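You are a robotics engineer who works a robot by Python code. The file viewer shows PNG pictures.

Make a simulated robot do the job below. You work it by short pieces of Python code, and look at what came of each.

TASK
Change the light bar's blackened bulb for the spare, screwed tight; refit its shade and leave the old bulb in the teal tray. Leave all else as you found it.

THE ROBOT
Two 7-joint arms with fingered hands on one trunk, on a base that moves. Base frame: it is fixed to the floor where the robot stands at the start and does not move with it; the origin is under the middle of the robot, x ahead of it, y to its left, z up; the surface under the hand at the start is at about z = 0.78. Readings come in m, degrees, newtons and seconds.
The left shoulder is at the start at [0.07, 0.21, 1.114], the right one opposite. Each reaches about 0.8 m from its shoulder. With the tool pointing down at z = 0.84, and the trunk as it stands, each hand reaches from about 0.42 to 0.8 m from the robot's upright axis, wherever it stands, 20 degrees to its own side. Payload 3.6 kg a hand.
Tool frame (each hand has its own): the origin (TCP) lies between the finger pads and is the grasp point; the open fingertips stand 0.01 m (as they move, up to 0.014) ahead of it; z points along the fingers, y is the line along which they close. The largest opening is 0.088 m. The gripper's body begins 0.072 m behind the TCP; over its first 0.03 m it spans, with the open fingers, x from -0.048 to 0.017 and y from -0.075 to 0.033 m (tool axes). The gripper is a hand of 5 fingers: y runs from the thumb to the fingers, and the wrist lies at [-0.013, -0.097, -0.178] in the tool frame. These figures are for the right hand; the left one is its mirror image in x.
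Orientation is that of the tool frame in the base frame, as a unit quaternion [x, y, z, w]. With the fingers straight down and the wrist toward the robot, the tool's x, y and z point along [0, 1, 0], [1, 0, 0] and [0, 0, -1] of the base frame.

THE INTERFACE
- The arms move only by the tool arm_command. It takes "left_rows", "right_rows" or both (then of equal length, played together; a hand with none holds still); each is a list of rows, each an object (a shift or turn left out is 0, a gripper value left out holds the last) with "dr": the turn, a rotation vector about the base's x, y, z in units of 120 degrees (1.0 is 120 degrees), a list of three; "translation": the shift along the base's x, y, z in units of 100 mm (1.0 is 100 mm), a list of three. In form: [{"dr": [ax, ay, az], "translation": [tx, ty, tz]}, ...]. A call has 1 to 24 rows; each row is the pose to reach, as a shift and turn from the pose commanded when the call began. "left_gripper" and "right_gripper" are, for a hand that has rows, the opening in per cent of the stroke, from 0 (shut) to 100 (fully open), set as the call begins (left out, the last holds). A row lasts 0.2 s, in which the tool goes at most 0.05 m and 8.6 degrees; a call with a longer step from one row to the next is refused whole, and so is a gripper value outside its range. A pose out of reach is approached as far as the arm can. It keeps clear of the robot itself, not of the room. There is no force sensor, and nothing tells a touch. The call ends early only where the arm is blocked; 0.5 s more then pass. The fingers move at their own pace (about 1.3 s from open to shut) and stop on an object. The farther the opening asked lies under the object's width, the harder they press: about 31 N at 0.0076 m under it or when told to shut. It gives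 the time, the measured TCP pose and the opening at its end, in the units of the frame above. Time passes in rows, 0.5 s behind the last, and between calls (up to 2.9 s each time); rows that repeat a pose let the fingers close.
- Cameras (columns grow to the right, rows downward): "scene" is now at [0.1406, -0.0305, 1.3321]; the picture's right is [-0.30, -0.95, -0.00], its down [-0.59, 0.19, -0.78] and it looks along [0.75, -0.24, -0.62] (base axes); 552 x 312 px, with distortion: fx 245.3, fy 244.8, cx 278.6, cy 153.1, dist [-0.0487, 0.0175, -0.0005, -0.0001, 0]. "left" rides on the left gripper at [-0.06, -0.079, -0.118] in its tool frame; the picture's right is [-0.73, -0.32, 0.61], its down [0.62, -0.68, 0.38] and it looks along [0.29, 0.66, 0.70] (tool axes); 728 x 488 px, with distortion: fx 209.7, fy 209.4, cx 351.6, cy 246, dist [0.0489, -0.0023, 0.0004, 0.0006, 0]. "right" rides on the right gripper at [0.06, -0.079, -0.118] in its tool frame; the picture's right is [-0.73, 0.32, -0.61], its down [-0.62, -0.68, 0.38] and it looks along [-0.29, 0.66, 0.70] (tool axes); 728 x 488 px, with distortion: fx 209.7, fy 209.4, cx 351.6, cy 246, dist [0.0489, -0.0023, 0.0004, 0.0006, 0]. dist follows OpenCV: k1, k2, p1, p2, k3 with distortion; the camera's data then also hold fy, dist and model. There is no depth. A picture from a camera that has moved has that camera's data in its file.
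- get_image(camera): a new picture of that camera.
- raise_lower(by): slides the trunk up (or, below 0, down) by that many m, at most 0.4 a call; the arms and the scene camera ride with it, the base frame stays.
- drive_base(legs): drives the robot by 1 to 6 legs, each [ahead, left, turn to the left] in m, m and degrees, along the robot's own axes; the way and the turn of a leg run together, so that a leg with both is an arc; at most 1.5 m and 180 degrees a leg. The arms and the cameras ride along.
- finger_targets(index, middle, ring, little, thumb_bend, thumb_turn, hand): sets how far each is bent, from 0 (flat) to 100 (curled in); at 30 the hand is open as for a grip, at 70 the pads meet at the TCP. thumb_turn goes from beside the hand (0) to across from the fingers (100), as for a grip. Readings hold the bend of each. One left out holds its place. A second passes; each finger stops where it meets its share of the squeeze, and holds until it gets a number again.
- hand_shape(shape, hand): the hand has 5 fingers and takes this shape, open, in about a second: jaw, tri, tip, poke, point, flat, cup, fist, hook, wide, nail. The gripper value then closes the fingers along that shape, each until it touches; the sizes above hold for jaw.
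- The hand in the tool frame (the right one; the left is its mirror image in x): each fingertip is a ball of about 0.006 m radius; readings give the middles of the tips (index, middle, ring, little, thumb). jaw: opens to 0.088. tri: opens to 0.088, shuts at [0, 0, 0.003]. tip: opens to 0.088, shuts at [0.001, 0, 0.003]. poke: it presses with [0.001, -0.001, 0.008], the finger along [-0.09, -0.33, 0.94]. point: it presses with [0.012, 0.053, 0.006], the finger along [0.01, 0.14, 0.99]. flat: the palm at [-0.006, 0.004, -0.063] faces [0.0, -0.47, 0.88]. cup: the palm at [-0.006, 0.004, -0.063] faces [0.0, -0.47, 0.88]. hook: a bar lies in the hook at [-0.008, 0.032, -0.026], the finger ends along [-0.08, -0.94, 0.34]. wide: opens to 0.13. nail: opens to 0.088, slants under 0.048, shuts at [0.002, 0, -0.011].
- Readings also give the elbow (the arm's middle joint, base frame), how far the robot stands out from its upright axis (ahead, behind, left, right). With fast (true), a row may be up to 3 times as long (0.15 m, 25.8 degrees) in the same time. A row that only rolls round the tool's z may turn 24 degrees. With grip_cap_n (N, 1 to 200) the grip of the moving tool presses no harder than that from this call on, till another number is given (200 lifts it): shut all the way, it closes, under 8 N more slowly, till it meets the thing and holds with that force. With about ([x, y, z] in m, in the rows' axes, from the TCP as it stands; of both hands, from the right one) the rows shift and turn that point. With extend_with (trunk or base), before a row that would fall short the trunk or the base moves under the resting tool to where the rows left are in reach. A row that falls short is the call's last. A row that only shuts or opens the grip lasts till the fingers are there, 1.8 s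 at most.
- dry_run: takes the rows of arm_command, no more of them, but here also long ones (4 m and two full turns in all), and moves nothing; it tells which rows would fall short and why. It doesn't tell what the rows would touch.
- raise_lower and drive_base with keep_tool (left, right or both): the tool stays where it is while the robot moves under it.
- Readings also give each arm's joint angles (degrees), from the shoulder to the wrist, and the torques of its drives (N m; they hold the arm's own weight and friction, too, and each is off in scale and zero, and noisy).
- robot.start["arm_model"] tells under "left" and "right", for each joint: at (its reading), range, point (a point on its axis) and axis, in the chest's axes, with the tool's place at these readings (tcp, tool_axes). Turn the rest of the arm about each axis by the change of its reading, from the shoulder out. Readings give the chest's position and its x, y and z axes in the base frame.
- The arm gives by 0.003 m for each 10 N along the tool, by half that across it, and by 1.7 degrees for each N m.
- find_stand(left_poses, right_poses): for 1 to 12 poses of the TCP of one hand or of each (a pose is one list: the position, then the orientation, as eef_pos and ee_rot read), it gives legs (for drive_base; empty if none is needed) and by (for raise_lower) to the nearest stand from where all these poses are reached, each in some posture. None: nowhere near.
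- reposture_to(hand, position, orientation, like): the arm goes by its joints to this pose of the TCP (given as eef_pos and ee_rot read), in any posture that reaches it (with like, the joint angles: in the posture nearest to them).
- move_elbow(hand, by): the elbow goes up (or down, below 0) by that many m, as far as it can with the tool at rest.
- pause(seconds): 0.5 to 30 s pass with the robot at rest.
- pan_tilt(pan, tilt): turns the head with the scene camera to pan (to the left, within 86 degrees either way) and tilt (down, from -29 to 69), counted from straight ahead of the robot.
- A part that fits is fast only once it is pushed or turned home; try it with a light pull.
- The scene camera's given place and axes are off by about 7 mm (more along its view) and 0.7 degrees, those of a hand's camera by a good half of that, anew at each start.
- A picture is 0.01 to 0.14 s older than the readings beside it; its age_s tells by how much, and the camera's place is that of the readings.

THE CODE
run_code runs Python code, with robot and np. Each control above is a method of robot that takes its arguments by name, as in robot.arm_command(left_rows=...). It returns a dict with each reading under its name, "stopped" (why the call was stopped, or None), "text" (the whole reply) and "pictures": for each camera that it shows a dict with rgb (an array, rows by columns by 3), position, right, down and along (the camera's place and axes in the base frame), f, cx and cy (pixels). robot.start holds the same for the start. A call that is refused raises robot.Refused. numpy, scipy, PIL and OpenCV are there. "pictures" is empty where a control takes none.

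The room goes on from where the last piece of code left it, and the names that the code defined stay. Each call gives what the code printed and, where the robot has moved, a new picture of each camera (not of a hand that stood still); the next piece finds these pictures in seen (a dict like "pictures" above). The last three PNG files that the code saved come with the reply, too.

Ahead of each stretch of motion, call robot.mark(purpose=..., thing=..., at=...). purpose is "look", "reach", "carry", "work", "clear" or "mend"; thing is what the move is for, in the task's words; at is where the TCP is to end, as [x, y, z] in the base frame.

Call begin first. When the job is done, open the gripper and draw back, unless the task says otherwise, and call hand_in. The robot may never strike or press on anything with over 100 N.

Request:
begin()

```text
The code runs in /workdir/runs/start0.
clock: 0.0
left_eef_pos: [0.5334, -0.1018, 1.0812]
left_ee_rot: [0.707, 0.707, 0.0, -0.002]
left_width: 0.0878
left_shape: jaw
left_bend: [30.0, 30.0, 30.0, 30.0, 30.0, 97.0]
left_fingertips: [[-0.0046, 0.0486, 0.0021], [0.0087, 0.0501, 0.003], [0.0223, 0.0498, -0.0005], [0.036, 0.0477, -0.0158], [-0.0003, -0.05, 0.0005]]
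left_joint angles: [117.8, 1.7, -97.6, 81.0, 82.0, -80.8, 80.5]
left_joint torques: [18.23, 2.46, 4.62, -1.33, -0.44, 0.1, -0.01]
left_elbow: [0.3457, 0.1928, 1.2517]
right_eef_pos: [0.3595, -0.4406, 1.0871]
right_ee_rot: [0.706, 0.708, 0.0, 0.0]
right_width: 0.0877
right_shape: jaw
right_bend: [30.0, 30.0, 30.0, 30.0, 30.0, 97.0]
right_fingertips: [[0.0048, 0.0494, 0.0016], [-0.009, 0.0498, 0.0026], [-0.0233, 0.0507, 0.0002], [-0.0359, 0.048, -0.0159], [0.0003, -0.0498, -0.0002]]
right_joint angles: [56.1, 117.7, -37.3, 121.7, 105.9, -63.8, 14.4]
right_joint torques: [1.75, 5.06, 7.15, -1.54, -0.08, 0.6, 0.05]
right_elbow: [-0.0243, -0.4895, 1.2034]
trunk travel left (down, up): [-0.65, 0.29]
robot x, y, heading: [-0.001, 0.0028, 0.1]
stands out: [0.598, 0.267, 0.267, 0.561]
chest position: [0.0022, -0.0023, 1.1141]
chest axes: [[1.0, 0.0, -0.0019], [0.0, 1.0, 0.0019], [0.0019, -0.0019, 1.0]]
head pan, tilt: [-17.6, 38.4]
at 0 s; pictures: scene, right, left
```

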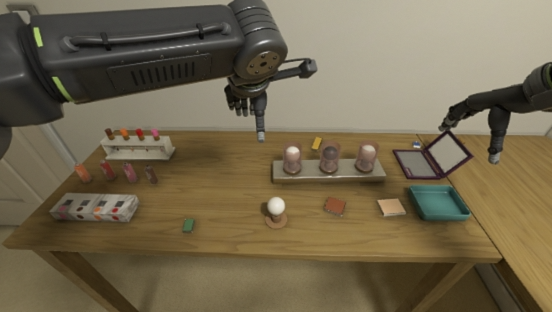

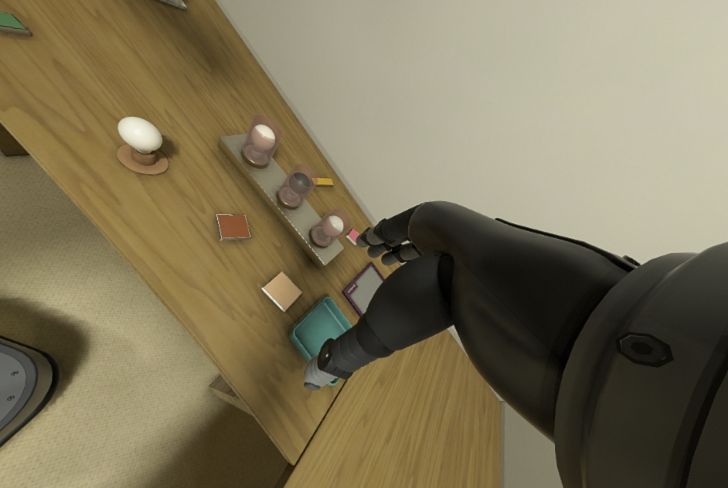

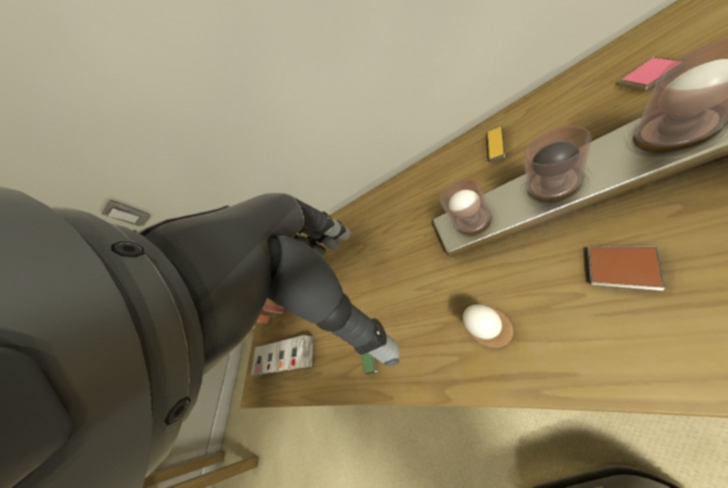

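```python
import numpy as np, cv2
from PIL import Image
S=robot.start
print(S.keys())
for k,v in S['pictures'].items():
    print(k,{a:(b if a!='rgb' else b.shape) for a,b in v.items()})
print(S['arm_model'])
def crop(p,box,s,name):
    im=Image.fromarray(p['rgb']).crop(box)
    im=im.resize((im.width*s,im.height*s),Image.LANCZOS); im.save(name)
P0=S['pictures']
crop(P0['scene'],(250,120,480,240),6,'a.png')
crop(P0['left'],(420,40,728,360),4,'b.png')
crop(P0['right'],(100,100,400,400),4,'c.png')
```

```text
dict_keys(['stopped', 'text', 'clock', 'left_eef_pos', 'left_ee_rot', 'left_width', 'left_shape', 'left_bend', 'left_fingertips', 'left_joint angles', 'left_joint torques', 'left_elbow', 'right_eef_pos', 'right_ee_rot', 'right_width', 'right_shape', 'right_bend', 'right_fingertips', 'right_joint angles', 'right_joint torques', 'right_elbow', 'trunk travel left (down, up)', 'robot x, y, heading', 'stands out', 'chest position', 'chest axes', 'head pan, tilt', 'pictures', 'arm_model'])
scene {'position': array([ 0.1406, -0.0305,  1.3321]), 'right': array([-0.3027, -0.9531, -0.0012]), 'down': array([-0.594 ,  0.1896, -0.7818]), 'along': array([ 0.7453, -0.2359, -0.6236]), 'f': 245.3, 'cx': 278.6, 'cy': 153.1, 'fy': 244.8, 'dist': array([-0.0487,  0.0175, -0.0005, -0.0001,  0.    ]), 'model': 'radial', 'age_s': 0.051, 'rgb': (312, 552, 3)}
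right {'position': array([ 0.2814, -0.3825,  1.2055]), 'right': array([ 0.3237, -0.7271,  0.6054]), 'down': array([-0.68  , -0.6237, -0.3854]), 'along': array([ 0.6578, -0.2869, -0.6964]), 'f': 209.7, 'cx': 351.6, 'cy': 246.0, 'fy': 209.4, 'dist': array([ 0.0489, -0.0023,  0.0004,  0.0006,  0.    ]), 'model': 'radial', 'age_s': 0.031, 'rgb': (488, 728, 3)}
left {'position': array([ 0.4536, -0.1619,  1.1978]), 'right': array([-0.3233, -0.7258, -0.6072]), 'down': array([-0.6818,  0.6237, -0.3824]), 'along': array([ 0.6562,  0.2904, -0.6965]), 'f': 209.7, 'cx': 351.6, 'cy': 246.0, 'fy': 209.4, 'dist': array([ 0.0489, -0.0023,  0.0004,  0.0006,  0.    ]), 'model': 'radial', 'age_s': 0.031, 'rgb': (488, 728, 3)}
{'left': {'at': [117.81, 1.73, -97.59, 80.96, 82.02, -80.83, 80.52], 'range': [[-66.0, 170.0], [-23.0, 147.0], [-147.0, 147.0], [2.0, 144.0], [-164.0, 164.0], [-81.0, 81.0], [-172.0, 172.0]], 'point': [[0.0678, 0.1444, 0.0], [0.0678, 0.2124, -0.0001], [0.1491, 0.2152, 0.0429], [0.3414, 0.1931, 0.1405], [0.3874, 0.1077, 0.152], [0.4321, -0.0851, 0.1468], [0.4653, -0.0852, 0.103]], 'axis': [[0.0, -1.0, 0.0019], [-0.4682, 0.0017, 0.8836], [-0.8832, -0.0311, -0.468], [0.4606, 0.1304, -0.878], [-0.2259, 0.9738, 0.0261], [-0.7861, -0.1664, -0.5953], [-0.604, 0.0022, 0.797]], 'slides': [False, False, False, False, False, False, False], 'tcp': [0.5295, -0.0982, -0.0307], 'tool_axes': [[0.0, 1.0, -0.0028], [1.0, 0.0, 0.0028], [0.0028, -0.0028, -1.0]]}, 'right': {'at': [56.14, 117.73, -37.33, 121.65, 105.9, -63.82, 14.36], 'range': [[-66.0, 170.0], [-23.0, 147.0], [-147.0, 147.0], [2.0, 144.0], [-164.0, 164.0], [-81.0, 81.0], [-172.0, 172.0]], 'point': [[0.0678, -0.1403, 0.0005], [0.0678, -0.2082, 0.0007], [0.0322, -0.2896, 0.0246], [-0.025, -0.4878, 0.0911], [0.0683, -0.4931,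 0.1192], [0.2583, -0.4486, 0.1534], [0.2915, -0.4486, 0.1096]], 'axis': [[0.0, -1.0, 0.0019], [-0.5555, -0.0016, -0.8315], [-0.3869, -0.8846, 0.2602], [-0.2483, 0.3717, 0.8945], [0.959, 0.2246, 0.1729], [0.1994, -0.9682, 0.1513], [0.6038, -0.0002, -0.7971]], 'slides': [False, False, False, False, False, False, False], 'tcp': [0.3556, -0.4361, -0.0242], 'tool_axes': [[-0.0018, 1.0, -0.0016], [1.0, 0.0018, 0.0025], [0.0025, -0.0016, -1.0]]}}
at 0 s; pictures: a.png, b.png, c.png
```

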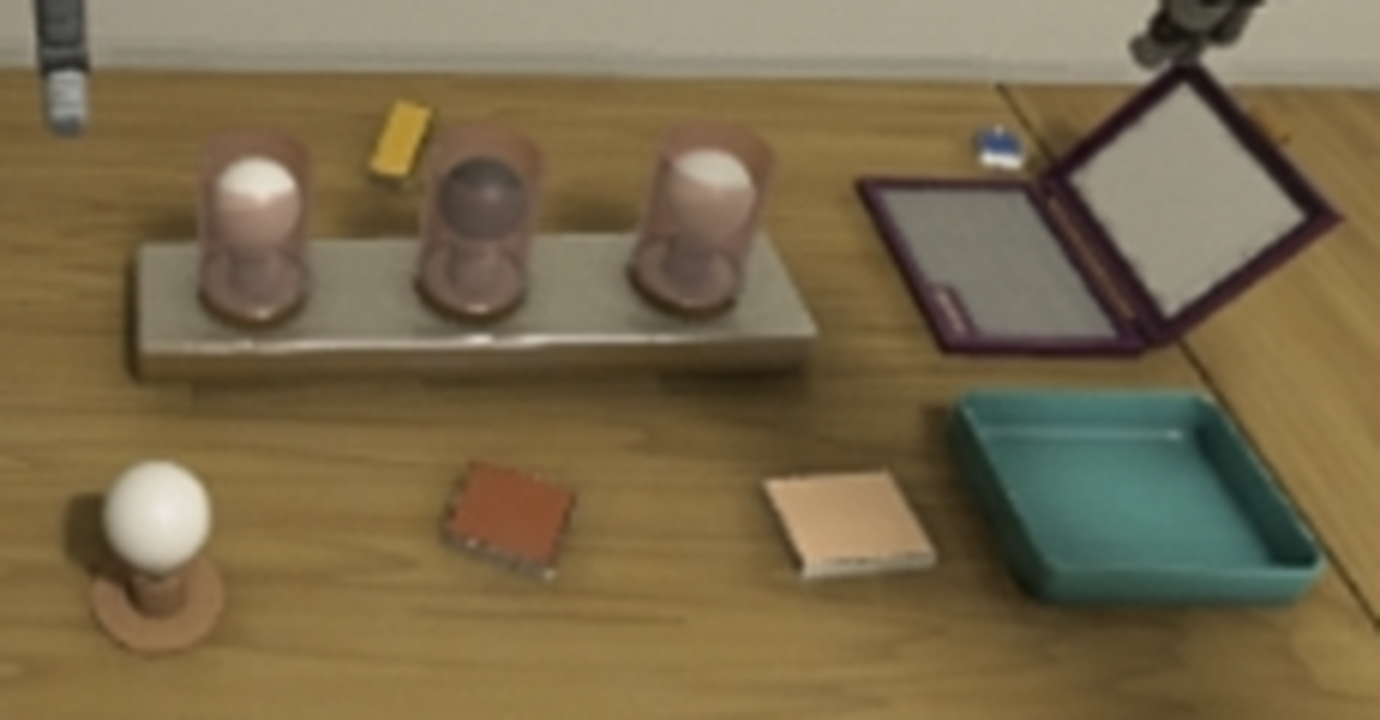

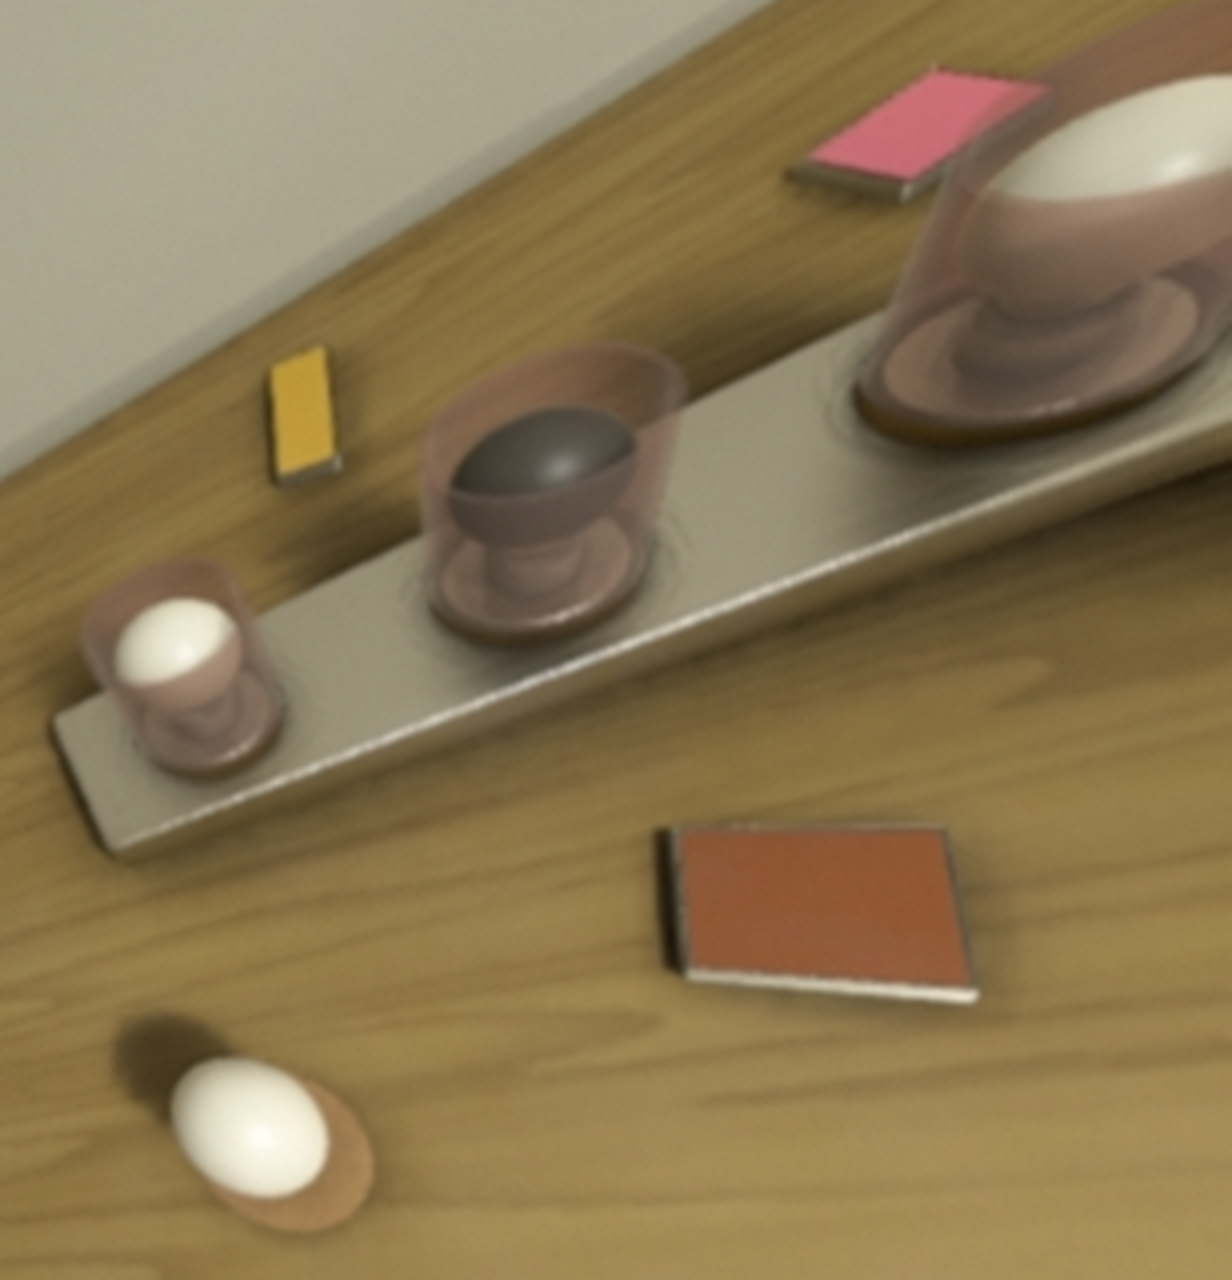

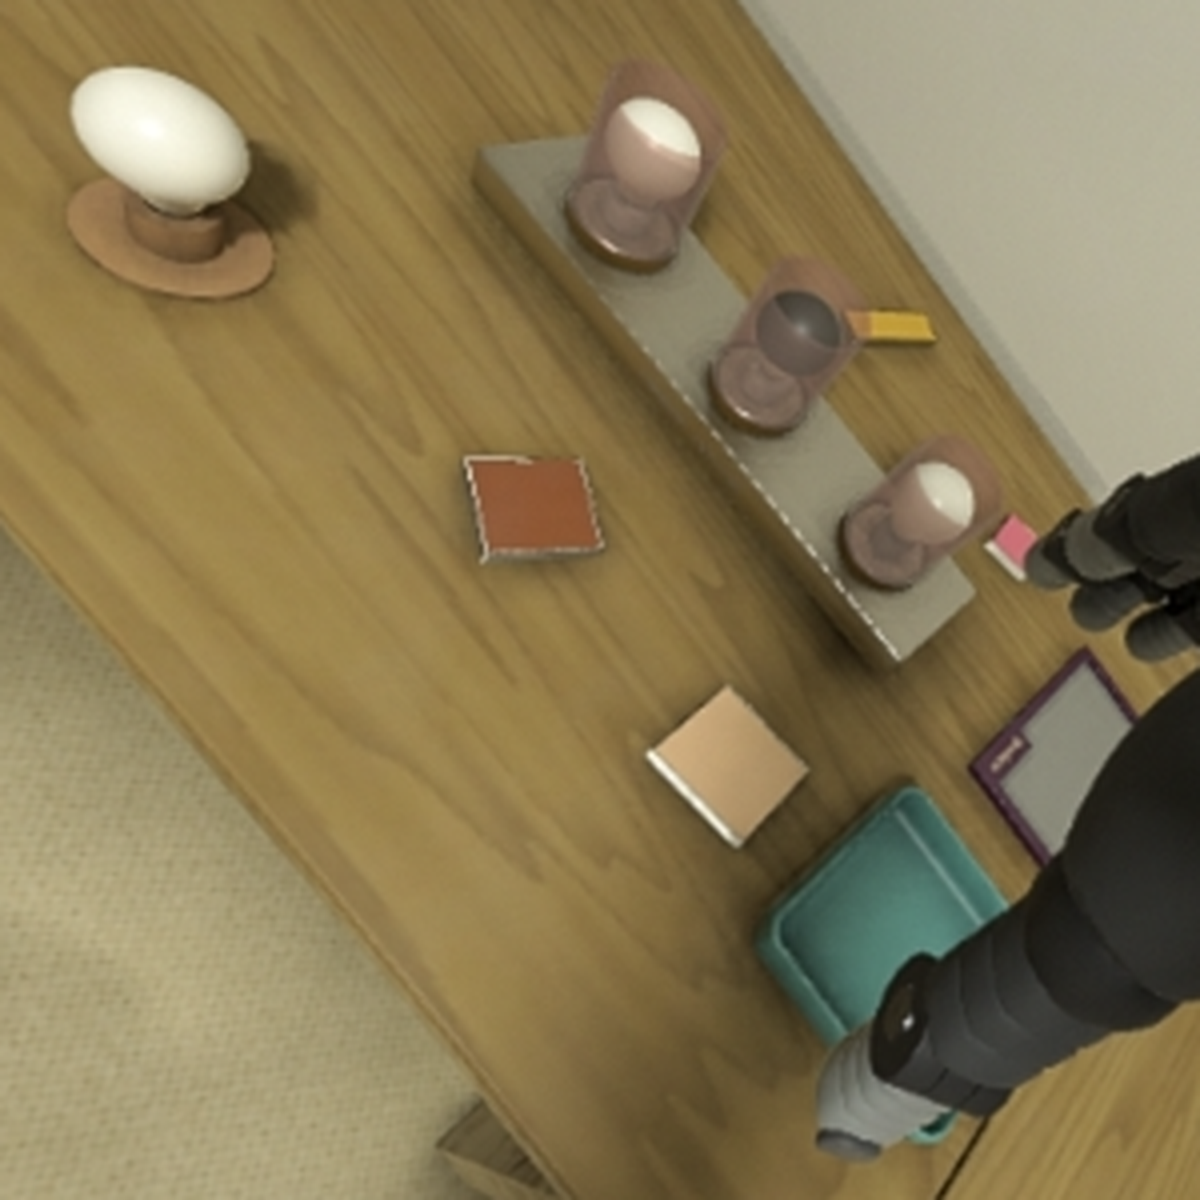

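```python
from scipy.spatial.transform import Rotation as Rot
from scipy.optimize import least_squares
np.set_printoptions(precision=4,suppress=True,linewidth=160)
def K(p): return np.array([[p['f'],0,p['cx']],[0,p['fy'],p['cy']],[0,0,1.]])
def Rm(p): return np.array([p['right'],p['down'],p['along']])
def ray(p,uv):
    x=cv2.undistortPointsIter(np.array([[uv]],float),K(p),np.array(p['dist'],float),None,None,(3,100,1e-9))[0,0]
    d=Rm(p).T@np.array([x[0],x[1],1]); return d/np.linalg.norm(d)
def proj(p,X):
    X=np.atleast_2d(X); c=(X-p['position'])@Rm(p).T
    uv,_=cv2.projectPoints(c.astype(float),np.zeros(3),np.zeros(3),K(p),np.array(p['dist'],float))
    return uv[:,0]
def tri(obs):
    A=np.zeros((3,3));b=np.zeros(3)
    for p,uv in obs:
        d=ray(p,uv);M=np.eye(3)-np.outer(d,d);A+=M;b+=M@p['position']
    X=np.linalg.solve(A,b)
    return X,[np.round(proj(p,X)[0]-uv,1) for p,uv in obs]
def onz(p,uv,z):
    d=ray(p,uv);t=(z-p['position'][2])/d[2];return p['position']+t*d
sc=lambda x,y:(P0['scene'],(250+x/6-.5,120+y/6-.5))
le=lambda x,y:(P0['left'],(420+x/4-.5,40+y/4-.5))
ri=lambda x,y:(P0['right'],(100+x/4-.5,100+y/4-.5))
F={'spare':[sc(157,516),le(250,1127),ri(160,138)],
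'b1':[sc(257,201),le(180,655),ri(653,148)],
'b2':[sc(483,198),le(543,474),ri(798,333)],
'b3':[sc(710,193),ri(931,503)],
'barFL':[sc(141,347),le(118,850),ri(483,150)],
'barFR':[sc(815,333),ri(898,657)],
'barBL':[sc(140,246),le(55,718)],
'red1':[sc(472,464),le(675,830),ri(582,460)],
'red2':[sc(577,489),le(945,828),ri(602,547)],
'red3':[sc(552,568),le(975,990),ri(485,555)],
'red4':[sc(446,533),le(689,972),ri(466,458)],
'peach1':[sc(765,481),ri(729,686)],
'peach2':[sc(888,471),ri(808,770)],
'peach3':[sc(935,552),ri(740,840)],
'standbase':[sc(157,603),ri(170,237)],
'trayBL':[sc(962,395),ri(910,787)],
'trayFL':[sc(1045,570),ri(763,940)],
}
for k,o in F.items(): print(k,*tri(o))
```

```text
spare [ 0.5156 -0.1417  0.8493] [array([0.1, 1.4]), array([1.1, 1.7]), array([ 3.6, -1.8])]
b1 [ 0.6618 -0.2369  0.8823] [array([-0.2,  1.1]), array([ 1. , -0.5]), array([ 0.9, -1.3])]
b2 [ 0.6354 -0.346   0.8781] [array([-0.3,  1. ]), array([ 1.6, -0.6]), array([ 1., -1.])]
b3 [ 0.5999 -0.4543  0.8823] [array([0.3, 0.9]), array([ 0.8, -1. ])]
barFL [ 0.6408 -0.1722  0.8213] [array([0.3, 1.2]), array([ 0. , -0.5]), array([ 0.5, -1.4])]
barFR [ 0.5489 -0.4985  0.8212] [array([0.3, 0.6]), array([ 0.4, -0.8])]
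barBL [ 0.7117 -0.1915  0.8292] [array([-0.2, -0. ]), array([ 0.3, -0. ])]
red1 [ 0.5451 -0.3076  0.7935] [array([-0.1,  0.8]), array([1.2, 0.1]), array([ 0.9, -0.9])]
red2 [ 0.5112 -0.3441  0.7974] [array([-0.2,  1.4]), array([ 3.4, -0.2]), array([ 1.5, -1.7])]
red3 [ 0.4749 -0.3116  0.7962] [array([-0.1,  1.5]), array([3.8, 0.8]), array([ 2.1, -2. ])]
red4 [ 0.5073 -0.2748  0.7971] [array([-0.2,  1.3]), array([ 2.6, -0. ]), array([ 1.5, -1.6])]
peach1 [ 0.4877 -0.4338  0.7983] [array([0.7, 1. ]), array([ 0.7, -1.4])]
peach2 [ 0.4732 -0.4916  0.8012] [array([0.6, 0.8]), array([ 0.5, -1.2])]
peach3 [ 0.4253 -0.4795  0.8028] [array([0.9, 0.9]), array([ 0.6, -1.7])]
standbase [ 0.512  -0.1411  0.7952] [array([0.5, 1.2]), array([ 1.2, -1.6])]
trayBL [ 0.4881 -0.5386  0.8228] [array([0.6, 0.8]), array([ 0.5, -1.2])]
trayFL [ 0.3922 -0.5077  0.817 ] [array([1.9, 1.5]), array([ 0.8, -3.3])]
at 0 s; pictures: none, as the robot has not moved
```

```python
ps=P0['scene']
for n,uv in {'edgeL':(4,245),'edgeM':(276,255),'edgeR':(500,258),'backL':(120,130),'backR':(417,133)}.items(): print(n,onz(ps,uv,0.785))
for n,xy in {'tBL':(962,395),'tBR':(1210,397),'tFR':(1320,565),'tFL':(1045,570)}.items(): print(n,onz(ps,sc(*xy)[1],0.818))
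AM=S['arm_model']
def fk(h,q,full=False):
    m=AM[h];R=np.eye(3);t=np.zeros(3);pts=[];axs=[]
    for i in range(7):
        a=np.array(m['axis'][i]);a=a/np.linalg.norm(a);p=np.array(m['point'][i])
        pts.append(R@p+t);axs.append(R@a)
        Ri=Rot.from_rotvec(a*np.radians(q[i]-m['at'][i])).as_matrix()
        t=R@(p-Ri@p)+t;R=R@Ri
    T=np.array(m['tool_axes']).T
    u,_,vt=np.linalg.svd(T);T=u@vt
    if full: return R@np.array(m['tcp'])+t,R@T,np.array(pts),np.array(axs)
    return R@np.array(m['tcp'])+t,R@T
for h in('left','right'):
    p,R,pts,axs=fk(h,AM[h]['at'],True)
    print(h,p,np.linalg.norm(pts[3]-pts[1]),np.linalg.norm(pts[5]-pts[3]),R.T@(pts[5]-p),R.T@axs[6],R.T@(pts[6]-p))
crop(ps,(0,0,552,312),3,'a.png')
```

```text
edgeL [0.6512 0.5258 0.785 ]
edgeM [ 0.4275 -0.1145  0.785 ]
edgeR [ 0.2529 -0.6169  0.785 ]
backL [1.1407 0.3423 0.785 ]
backR [ 0.7485 -0.8104  0.785 ]
tBL [ 0.4945 -0.5438  0.818 ]
tBR [ 0.4548 -0.6602  0.818 ]
tFR [ 0.3606 -0.6232  0.818 ]
tFL [ 0.3971 -0.5055  0.818 ]
left [ 0.5295 -0.0982 -0.0307] 0.3082171474788513 0.2926797225637608 [ 0.0126 -0.0969 -0.1778] [-0.     -0.6018 -0.7987] [ 0.0126 -0.0638 -0.1339]
right [ 0.3556 -0.4361 -0.0242] 0.30815606435700726 0.29270603000279993 [-0.0126 -0.0969 -0.1778] [-0.      0.6018  0.7986] [-0.0126 -0.0638 -0.1339]
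at 0 s; pictures: a.png
```

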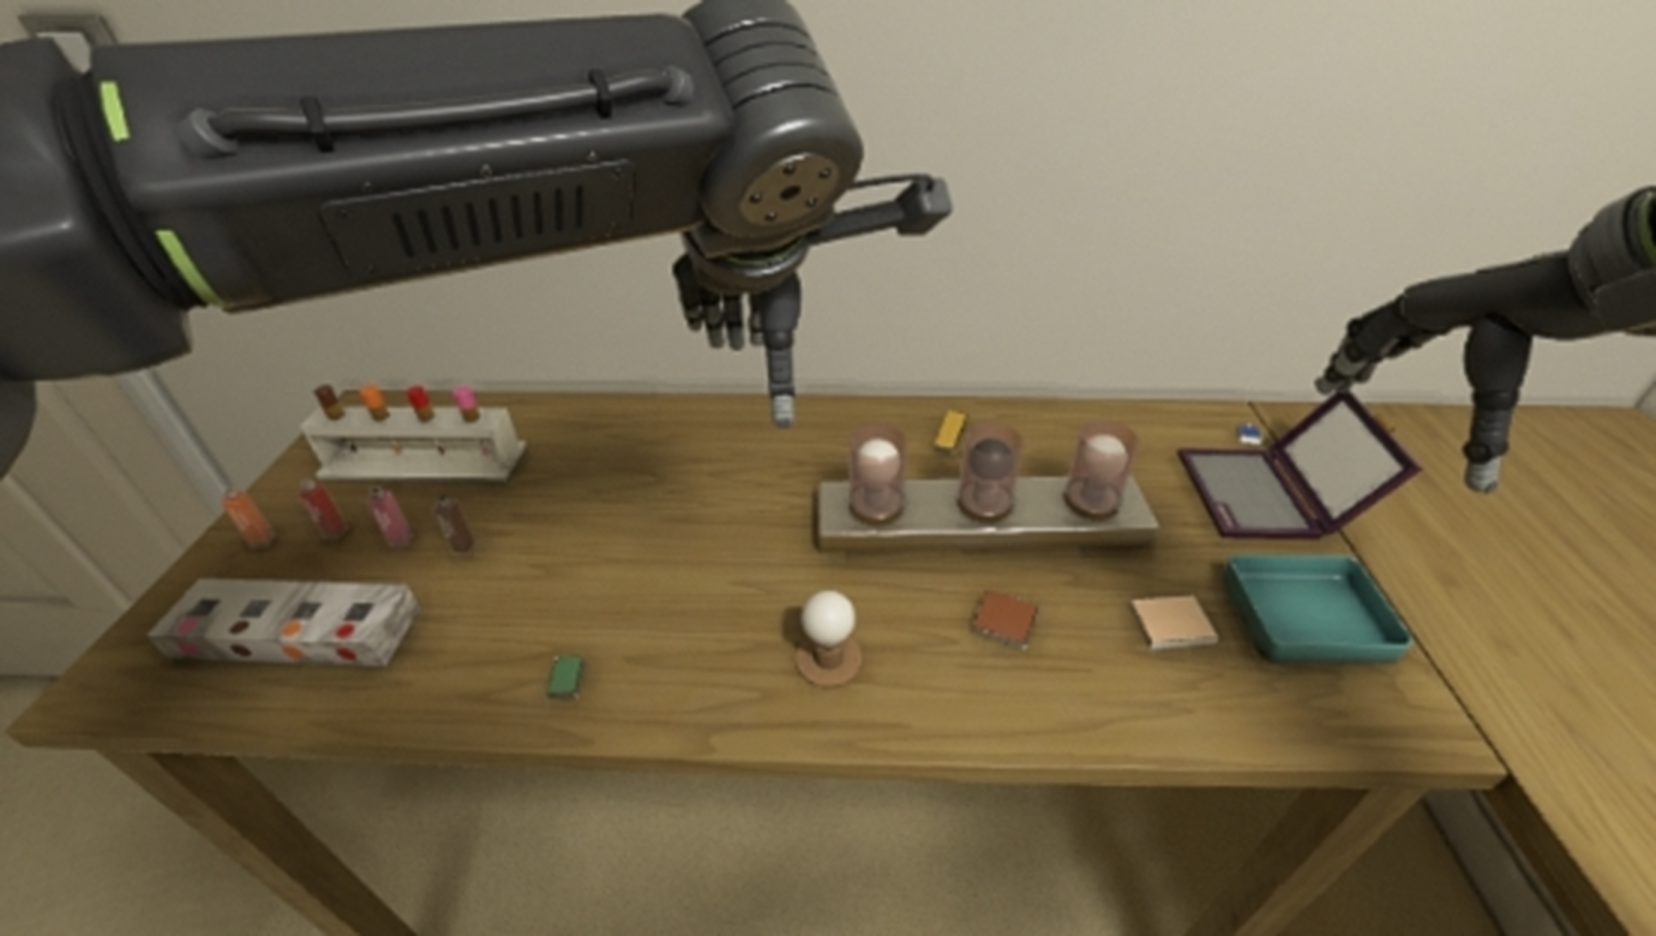

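```python
R0=np.array([[0,1,0],[1,0,0],[0,0,-1.]]).T
def Rz(d): return Rot.from_euler('z',d,degrees=True).as_matrix()
def Rtool(yaw,tilt=0):
    # tilt>0 : wrist goes over the TCP
    return Rz(yaw)@Rot.from_euler('y',tilt,degrees=True).as_matrix()@R0
print(Rtool(0,20)@np.array([-.0126,-.0969,-.1778]))
def ik(h,p,R,q0,w=0.002):
    lo,hi=np.array(AM[h]['range']).T
    def f(q):
        a,b=fk(h,q)
        return np.r_[(a-p)*10,Rot.from_matrix(b@R.T).as_rotvec(),w*np.radians(q-q0)]
    r=least_squares(f,np.clip(q0,lo+3.01,hi-3.01),bounds=(lo+3,hi-3),max_nfev=40,x_scale=50)
    return r.x,np.linalg.norm(r.fun[:6])
# fast analytic feasibility over elbow circle
def feas(h,p,R):
    s=np.array(AM[h]['point'][1]);sg=1 if h=='left' else -1
    w=p+R@np.array([sg*.0126,-.0969,-.1778]);ax=R@np.array([0,.6018,.7986])
    d=np.linalg.norm(w-s);L1,L2=.3082,.2927
    if d>0.585: return None
    u=(w-s)/d;a=(L1**2-L2**2+d*d)/(2*d);r=np.sqrt(L1**2-a*a)
    e1=np.array([0,0,-1.])+u*u[2];e1/=np.linalg.norm(e1);e2=np.cross(u,e1);e2*=np.sign(e2[1]*sg)
    best=999
    for ph in np.radians(np.arange(20,131,5)):
        e=s+a*u+r*(np.cos(ph)*e1+np.sin(ph)*e2)
        best=min(best,np.degrees(np.arccos((w-e)@ax/L2)))
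    return best
for ahead in (0.56,0.60):
  for lat in (-0.05,-0.12):
    for up in (0.1,0.17,0.24):
      out=[]
      for h,z,tilt in (('right',.88,0),('right',.88,15),('left',.90,0)):
        p=np.array([ahead,lat,z-1.114-up])
        ok=[y for y in range(-180,181,10) if (lambda b:b is not None and b<76)(feas(h,p,Rtool(y,tilt)))]
        out.append((min(ok),max(ok)) if ok else None)
      print(ahead,lat,up,out)
```

```text
[-0.0302 -0.0126  0.2002]
0.56 -0.05 0.1 [(-50, 120), (-80, 140), (-110, 40)]
0.56 -0.05 0.17 [(-60, 100), (-100, 120), (-90, 50)]
0.56 -0.05 0.24 [(-60, 80), (-80, 80), (-80, 30)]
0.56 -0.12 0.1 [(-60, 110), (-100, 140), (-90, 40)]
0.56 -0.12 0.17 [(-70, 110), (-110, 150), (-80, 30)]
0.56 -0.12 0.24 [(-80, 80), (-100, 100), (-60, 0)]
0.6 -0.05 0.1 [(-60, 90), (-80, 100), (-80, 40)]
0.6 -0.05 0.17 [(-60, 80), (-70, 70), (-70, 30)]
0.6 -0.05 0.24 [(-40, 60), (-30, 30), (-50, 10)]
0.6 -0.12 0.1 [(-60, 100), (-90, 110), (-70, 20)]
0.6 -0.12 0.17 [(-70, 80), (-100, 90), (-50, 0)]
0.6 -0.12 0.24 [(-60, 60), (-60, 50), None]
at 0 s; pictures: none, as the robot has not moved
```

```python
robot.mark(purpose="reach",thing="shade of the blackened bulb",at=[0.635,-0.346,0.905])
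r=robot.drive_base(legs=[[0.13,-0.025,-19]]);print(r['stopped'],r['robot x, y, heading'])
r=robot.raise_lower(by=0.13);print(r['stopped'])
r=robot.pan_tilt(pan=-12,tilt=52);print(r['text'])
```

```text
None [0.1248, -0.0436, -19.2]
None
clock: 5.5
left_eef_pos: [0.5958, -0.3166, 1.2119]
left_ee_rot: [0.814, 0.58, 0.0, -0.001]
left_width: 0.0878
left_shape: jaw
left_bend: [30.0, 30.0, 30.0, 30.0, 30.0, 97.0]
left_fingertips: [[-0.0046, 0.0486, 0.0021], [0.0087, 0.0501, 0.003], [0.0223, 0.0498, -0.0005], [0.036, 0.0477, -0.0158], [-0.0003, -0.05, 0.0005]]
left_joint angles: [117.8, 1.7, -97.3, 80.7, 82.1, -81.1, 80.2]
left_joint torques: [18.28, 2.5, 4.69, -2.02, -0.47, 0.09, -0.11]
left_elbow: [0.5102, 0.0239, 1.3855]
right_eef_pos: [0.3208, -0.5811, 1.2168]
right_ee_rot: [0.814, 0.581, 0.001, -0.001]
right_width: 0.0877
right_shape: jaw
right_bend: [30.0, 30.0, 30.0, 30.0, 30.0, 97.0]
right_fingertips: [[0.0048, 0.0494, 0.0016], [-0.009, 0.0498, 0.0026], [-0.0233, 0.0507, 0.0002], [-0.0359, 0.048, -0.0159], [0.0003, -0.0498, -0.0002]]
right_joint angles: [56.1, 117.5, -36.9, 121.4, 106.0, -64.3, 14.4]
right_joint torques: [1.68, 4.75, 7.18, -1.63, -0.08, 0.63, 0.05]
right_elbow: [-0.0571, -0.5049, 1.3313]
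trunk travel left (down, up): [-0.78, 0.16]
robot x, y, heading: [0.1249, -0.0436, -19.2]
stands out: [0.598, 0.267, 0.267, 0.561]
chest position: [0.1262, -0.0495, 1.2423]
chest axes: [[0.9452, -0.3265, -0.0019], [0.3265, 0.9452, 0.0019], [0.0012, -0.0024, 1.0]]
head pan, tilt: [-12.0, 52.0]
at 5 s; pictures: scene, right, left
```

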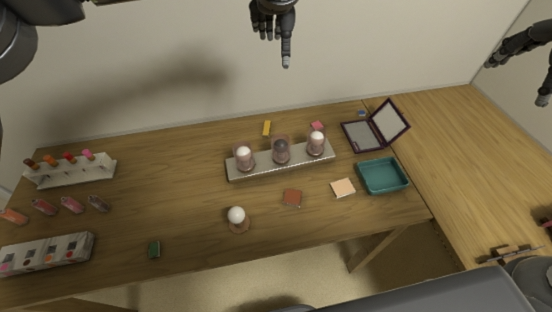

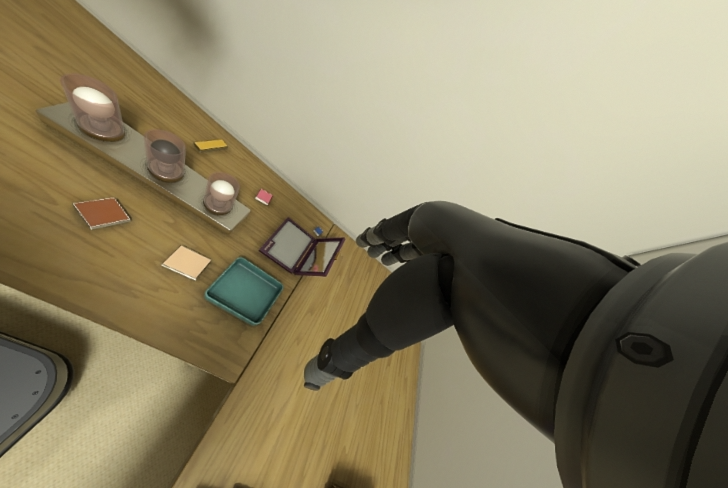

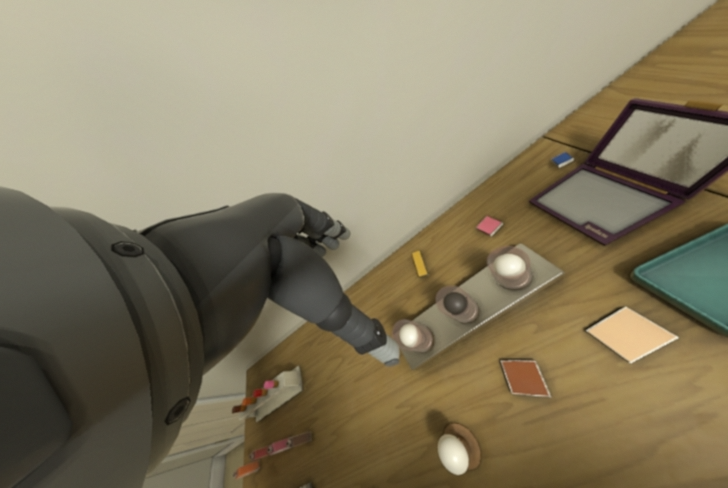

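```python
P1=dict(seen)
crop(P1['scene'],(210,110,420,240),6,'a.png')
crop(P1['left'],(380,220,580,400),6,'b.png')
crop(P1['right'],(30,60,300,330),5,'c.png')
st=r
```

```text
at 5 s; pictures: a.png, b.png, c.png
```

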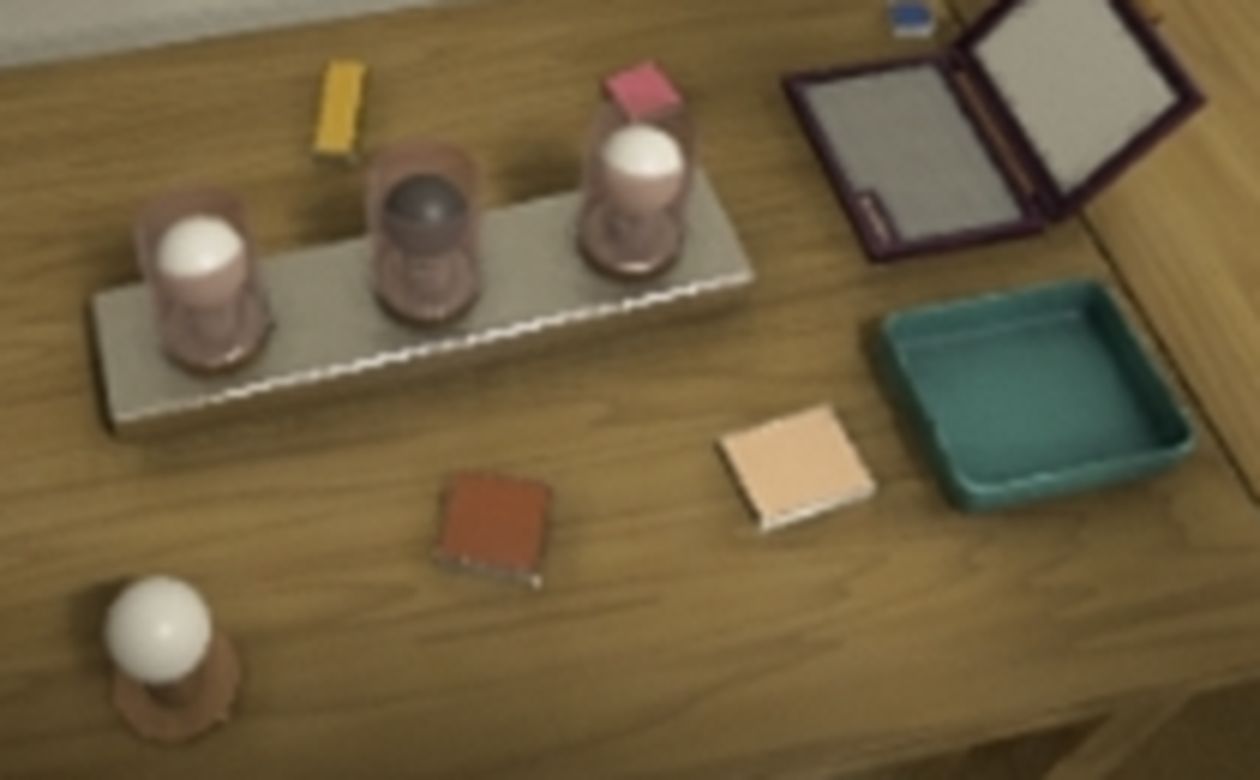

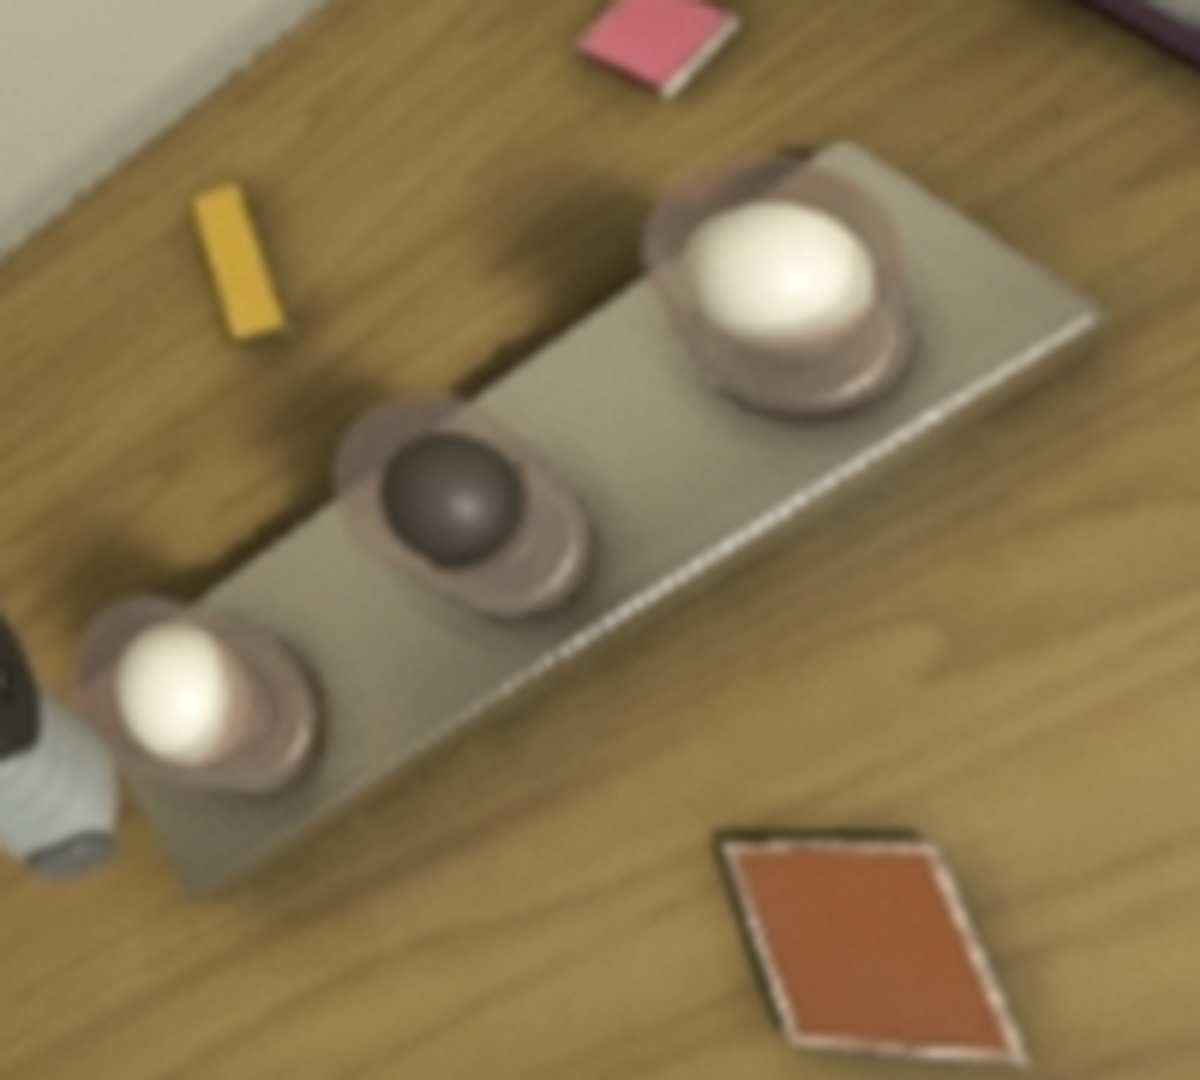

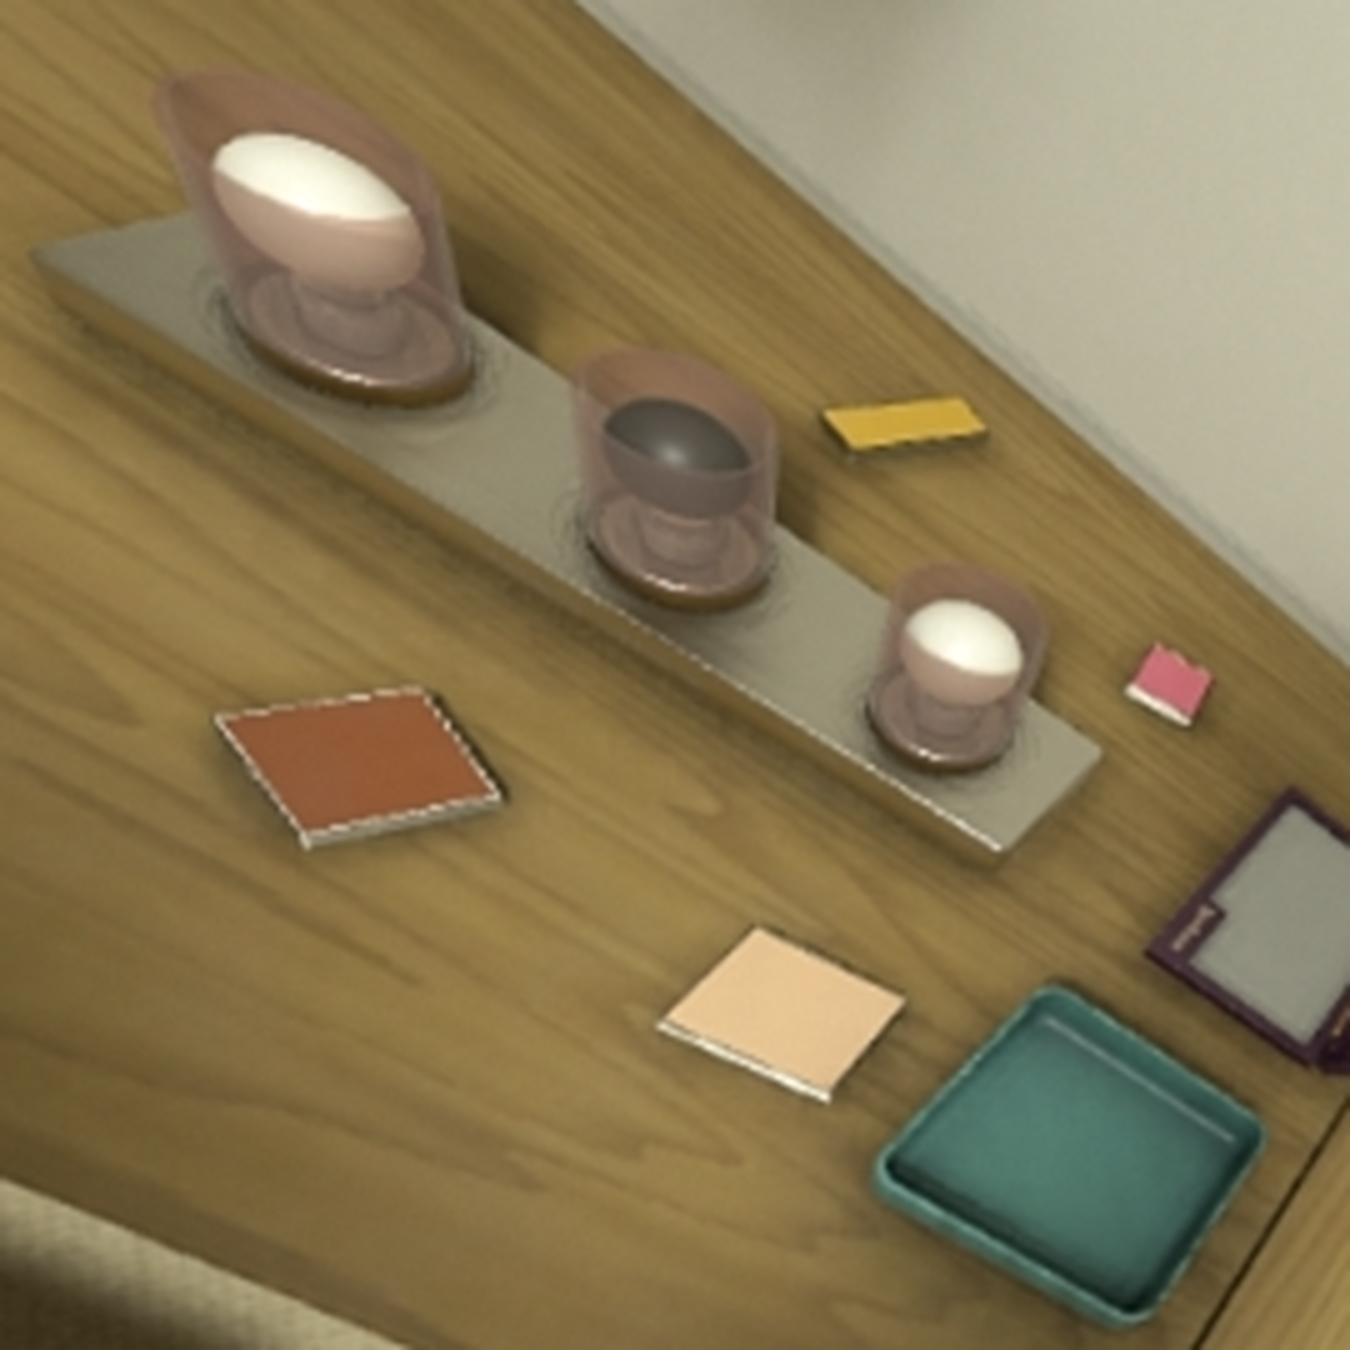

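```python
s1=lambda x,y:(P1['scene'],(210+x/6-.5,110+y/6-.5))
l1=lambda x,y:(P1['left'],(380+x/6-.5,220+y/6-.5))
r1=lambda x,y:(P1['right'],(30+x/5-.5,60+y/5-.5))
G={'spare':[s1(159,629)],
'b1':[s1(202,260),l1(183,695),r1(323,213)],
'b2':[s1(425,214),l1(453,500),r1(678,457)],
'b3':[s1(642,167),l1(779,276),r1(963,653)],
'barFL':[s1(113,420),l1(197,893),r1(32,257)],
'barFR':[s1(753,274),l1(1099,317),r1(1001,850)],
'barBL':[s1(92,298)],
'barBR':[l1(843,140),r1(1102,750)],
'red1':[s1(453,469),l1(725,843),r1(424,690)],
'red2':[s1(555,484),l1(933,846),r1(501,796)],
'red3':[s1(539,577),l1(1022,1058),r1(307,838)],
'red4':[s1(437,553),l1(793,1040),r1(217,719)],
'peach1':[s1(719,440),r1(759,926)],
'peach2':[s1(828,405),r1(906,1001)],
'peach3':[s1(875,485),r1(829,1094)],
'yel':[s1(339,107),l1(238,262),r1(905,424)],
'trayBL':[s1(884,321),r1(1052,987)],
'trayBR':[s1(1101,283),r1(1265,1133)],
'trayFR':[s1(1193,441),r1(1128,1322)],
'trayFL':[s1(961,496),r1(879,1172)],
}
F['yel']=[sc(401,139),le(302,412)]
for k,o in G.items():
    if len(o)>1: print(k,*tri(o))
for n,P in(('0',P0),('1',P1)):
    for c,p in P.items(): p['cam']=c;p['tag']=n
OBS={}
for D in(F,G):
    for k,o in D.items(): OBS.setdefault(k,[]).extend(o)
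CAMS=['scene','left','right']
CAL={c:np.zeros(6) for c in CAMS}; ST0=np.zeros(3)
def corr(p,cal=None,st0=None):
    cal=CAL if cal is None else cal; st0=ST0 if st0 is None else st0
    e=cal[p['cam']];R=Rm(p);pos=p['position']+R.T@e[:3];R=Rot.from_rotvec(e[3:]).as_matrix()@R
    if p['tag']=='0':
        Z=Rz(np.degrees(st0[2]));pos=Z@pos+np.r_[st0[:2],0];R=R@Z.T
    q=dict(p);q.update(position=pos,right=R[0],down=R[1],along=R[2]);return q
def BA(extra=None,verbose=True):
    global CAL,ST0,PT
    keys=[k for k in OBS if len(OBS[k])>1]
    x0=np.r_[np.zeros(21),np.concatenate([tri(OBS[k])[0] for k in keys])]
    pics={id(p):p for k in keys for p,_ in OBS[k]}
    def f(x):
        cal={c:x[6*i:6*i+6] for i,c in enumerate(CAMS)};st0=x[18:21]
        cp={i:corr(p,cal,st0) for i,p in pics.items()};res=[]
        for j,k in enumerate(keys):
            X=x[21+3*j:24+3*j]
            for p,uv in OBS[k]: res.append((proj(cp[id(p)],X)[0]-uv)/0.5)
        res+= [x[0:3]/0.005,x[3:6]/0.008,x[6:9]/0.0025,x[9:12]/0.005,x[12:15]/0.0025,x[15:18]/0.005,st0/np.array([.003,.003,.003])]
        if extra: res+=extra(cal,{k:x[21+3*j:24+3*j] for j,k in enumerate(keys)})
        return np.concatenate(res)
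    r=least_squares(f,x0,loss='soft_l1',f_scale=2,x_scale=0.002,max_nfev=25);x=r.x
    CAL={c:x[6*i:6*i+6] for i,c in enumerate(CAMS)};ST0=x[18:21]
    PT={k:x[21+3*j:24+3*j] for j,k in enumerate(keys)}
    if verbose:
        print('rms',np.sqrt(np.mean(r.fun**2))*.5,CAL,ST0)
        for k in keys: print(k,PT[k],np.round([np.linalg.norm(proj(corr(p),PT[k])[0]-uv) for p,uv in OBS[k]],1))
BA()
```

```text
b1 [ 0.6633 -0.2414  0.8833] [array([-0. ,  0.9]), array([0.6, 1.7]), array([ 3.9, -1. ])]
b2 [ 0.6346 -0.3484  0.8815] [array([-0.1,  0.8]), array([0.9, 1.7]), array([ 2.8, -1.1])]
b3 [ 0.6043 -0.4579  0.8812] [array([-0.2,  0.9]), array([1.3, 1. ]), array([ 1.8, -1.3])]
barFL [ 0.6432 -0.1758  0.818 ] [array([0.4, 1.3]), array([0.1, 2.4]), array([ 6.6, -1.1])]
barFR [ 0.5527 -0.502   0.8187] [array([-0.3,  1. ]), array([2. , 0.5]), array([ 1.5, -1.5])]
barBR [ 0.6325 -0.5252  0.8102] [array([0.2, 1.3]), array([ 1. , -0.2])]
red1 [ 0.544  -0.3107  0.7979] [array([0. , 1.1]), array([1.3, 1.9]), array([ 3.7, -1.9])]
red2 [ 0.5102 -0.3476  0.8009] [array([-0.2,  1.1]), array([2.2, 2. ]), array([ 3.5, -1.9])]
red3 [ 0.4747 -0.3149  0.7962] [array([-0.2,  1. ]), array([2.3, 2.6]), array([ 4.3, -2. ])]
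red4 [ 0.5076 -0.2789  0.7996] [array([0. , 1.4]), array([2. , 2.3]), array([ 4.9, -2.5])]
peach1 [ 0.4867 -0.4339  0.8017] [array([0.6, 1. ]), array([ 0.9, -1.5])]
peach2 [ 0.4724 -0.4928  0.8046] [array([0.7, 1.2]), array([ 0.9, -1.7])]
peach3 [ 0.4253 -0.483   0.8033] [array([0.8, 1.1]), array([ 0.9, -1.8])]
yel [ 0.7849 -0.3807  0.8052] [array([-0.1,  0.8]), array([0.6, 0.8]), array([ 1.6, -1.1])]
trayBL [ 0.492  -0.5428  0.8196] [array([0.5, 1. ]), array([ 0.7, -1.3])]
trayBR [ 0.4494 -0.6554  0.8245] [array([0.4, 0.7]), array([ 0.4, -1. ])]
trayFR [ 0.3545 -0.6177  0.8287] [array([1.1, 1.2]), array([ 0.7, -2.2])]
trayFL [ 0.3971 -0.5108  0.8103] [array([0.8, 1.1]), array([ 0.8, -1.8])]
rms 0.32176289149819615 {'scene': array([ 0.0014,  0.0035, -0.0043,  0.0043,  0.0035,  0.0021]), 'left': array([-0.0009, -0.    , -0.0034,  0.0033, -0.002 , -0.0018]), 'right': array([-0.0014, -0.0005,  0.0042,  0.0028, -0.0025, -0.0048])} [ 0.0002 -0.0017  0.0009]
spare [ 0.5164 -0.1425  0.8429] [0.2 0.1 0.2 0.4]
b1 [ 0.6666 -0.2393  0.8742] [0.1 0.4 0.2 0.2 0.2 0.2]
b2 [ 0.6359 -0.3485  0.8747] [0.3 0.3 0.4 0.3 0.5 0.4]
b3 [ 0.6049 -0.4589  0.8741] [0.2 0.5 0.2 0.4 0.2]
barFL [ 0.6445 -0.1733  0.8114] [0.6 0.9 1.3 0.5 0.7 0.7]
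barFR [ 0.5521 -0.5027  0.813 ] [0.3 0.3 0.2 0.1 0.1]
barBL [ 0.7224 -0.1936  0.8111] [0.2 0.2 0.3]
red1 [ 0.5439 -0.3098  0.791 ] [0.8 0.1 0.8 0.1 0.1 0.1]
red2 [ 0.5101 -0.3465  0.7936] [0.2 0.2 0.1 0.5 0.3 0.1]
red3 [ 0.4738 -0.314   0.7919] [0.2 0.2 0.2 0.5 0.1 0.1]
red4 [ 0.507  -0.2771  0.792 ] [0.  0.7 0.5 0.5 0.2 0.2]
peach1 [ 0.4887 -0.4357  0.7922] [0.1 0.6 0.4 0.3]
peach2 [ 0.4743 -0.4945  0.7946] [0.2 0.3 0.1 0.3]
peach3 [ 0.4268 -0.484   0.7935] [0.2 0.4 0.2 0.3]
standbase [ 0.5165 -0.141   0.7848] [0.5 0.3]
trayBL [ 0.4925 -0.5447  0.8117] [0.4 0.4 0.3 0.3]
trayFL [ 0.3954 -0.5126  0.8049] [0.8 2.1 0.9 0.7]
yel [ 0.7923 -0.3808  0.7921] [0.4 0.3 0.3 0.2 0.1]
barBR [ 0.6302 -0.526   0.8119] [0.1 0.1]
trayBR [ 0.4502 -0.6584  0.816 ] [0.2 0.1]
trayFR [ 0.3539 -0.62    0.8203] [0.4 0.3]
at 5 s; pictures: none, as the robot has not moved
```

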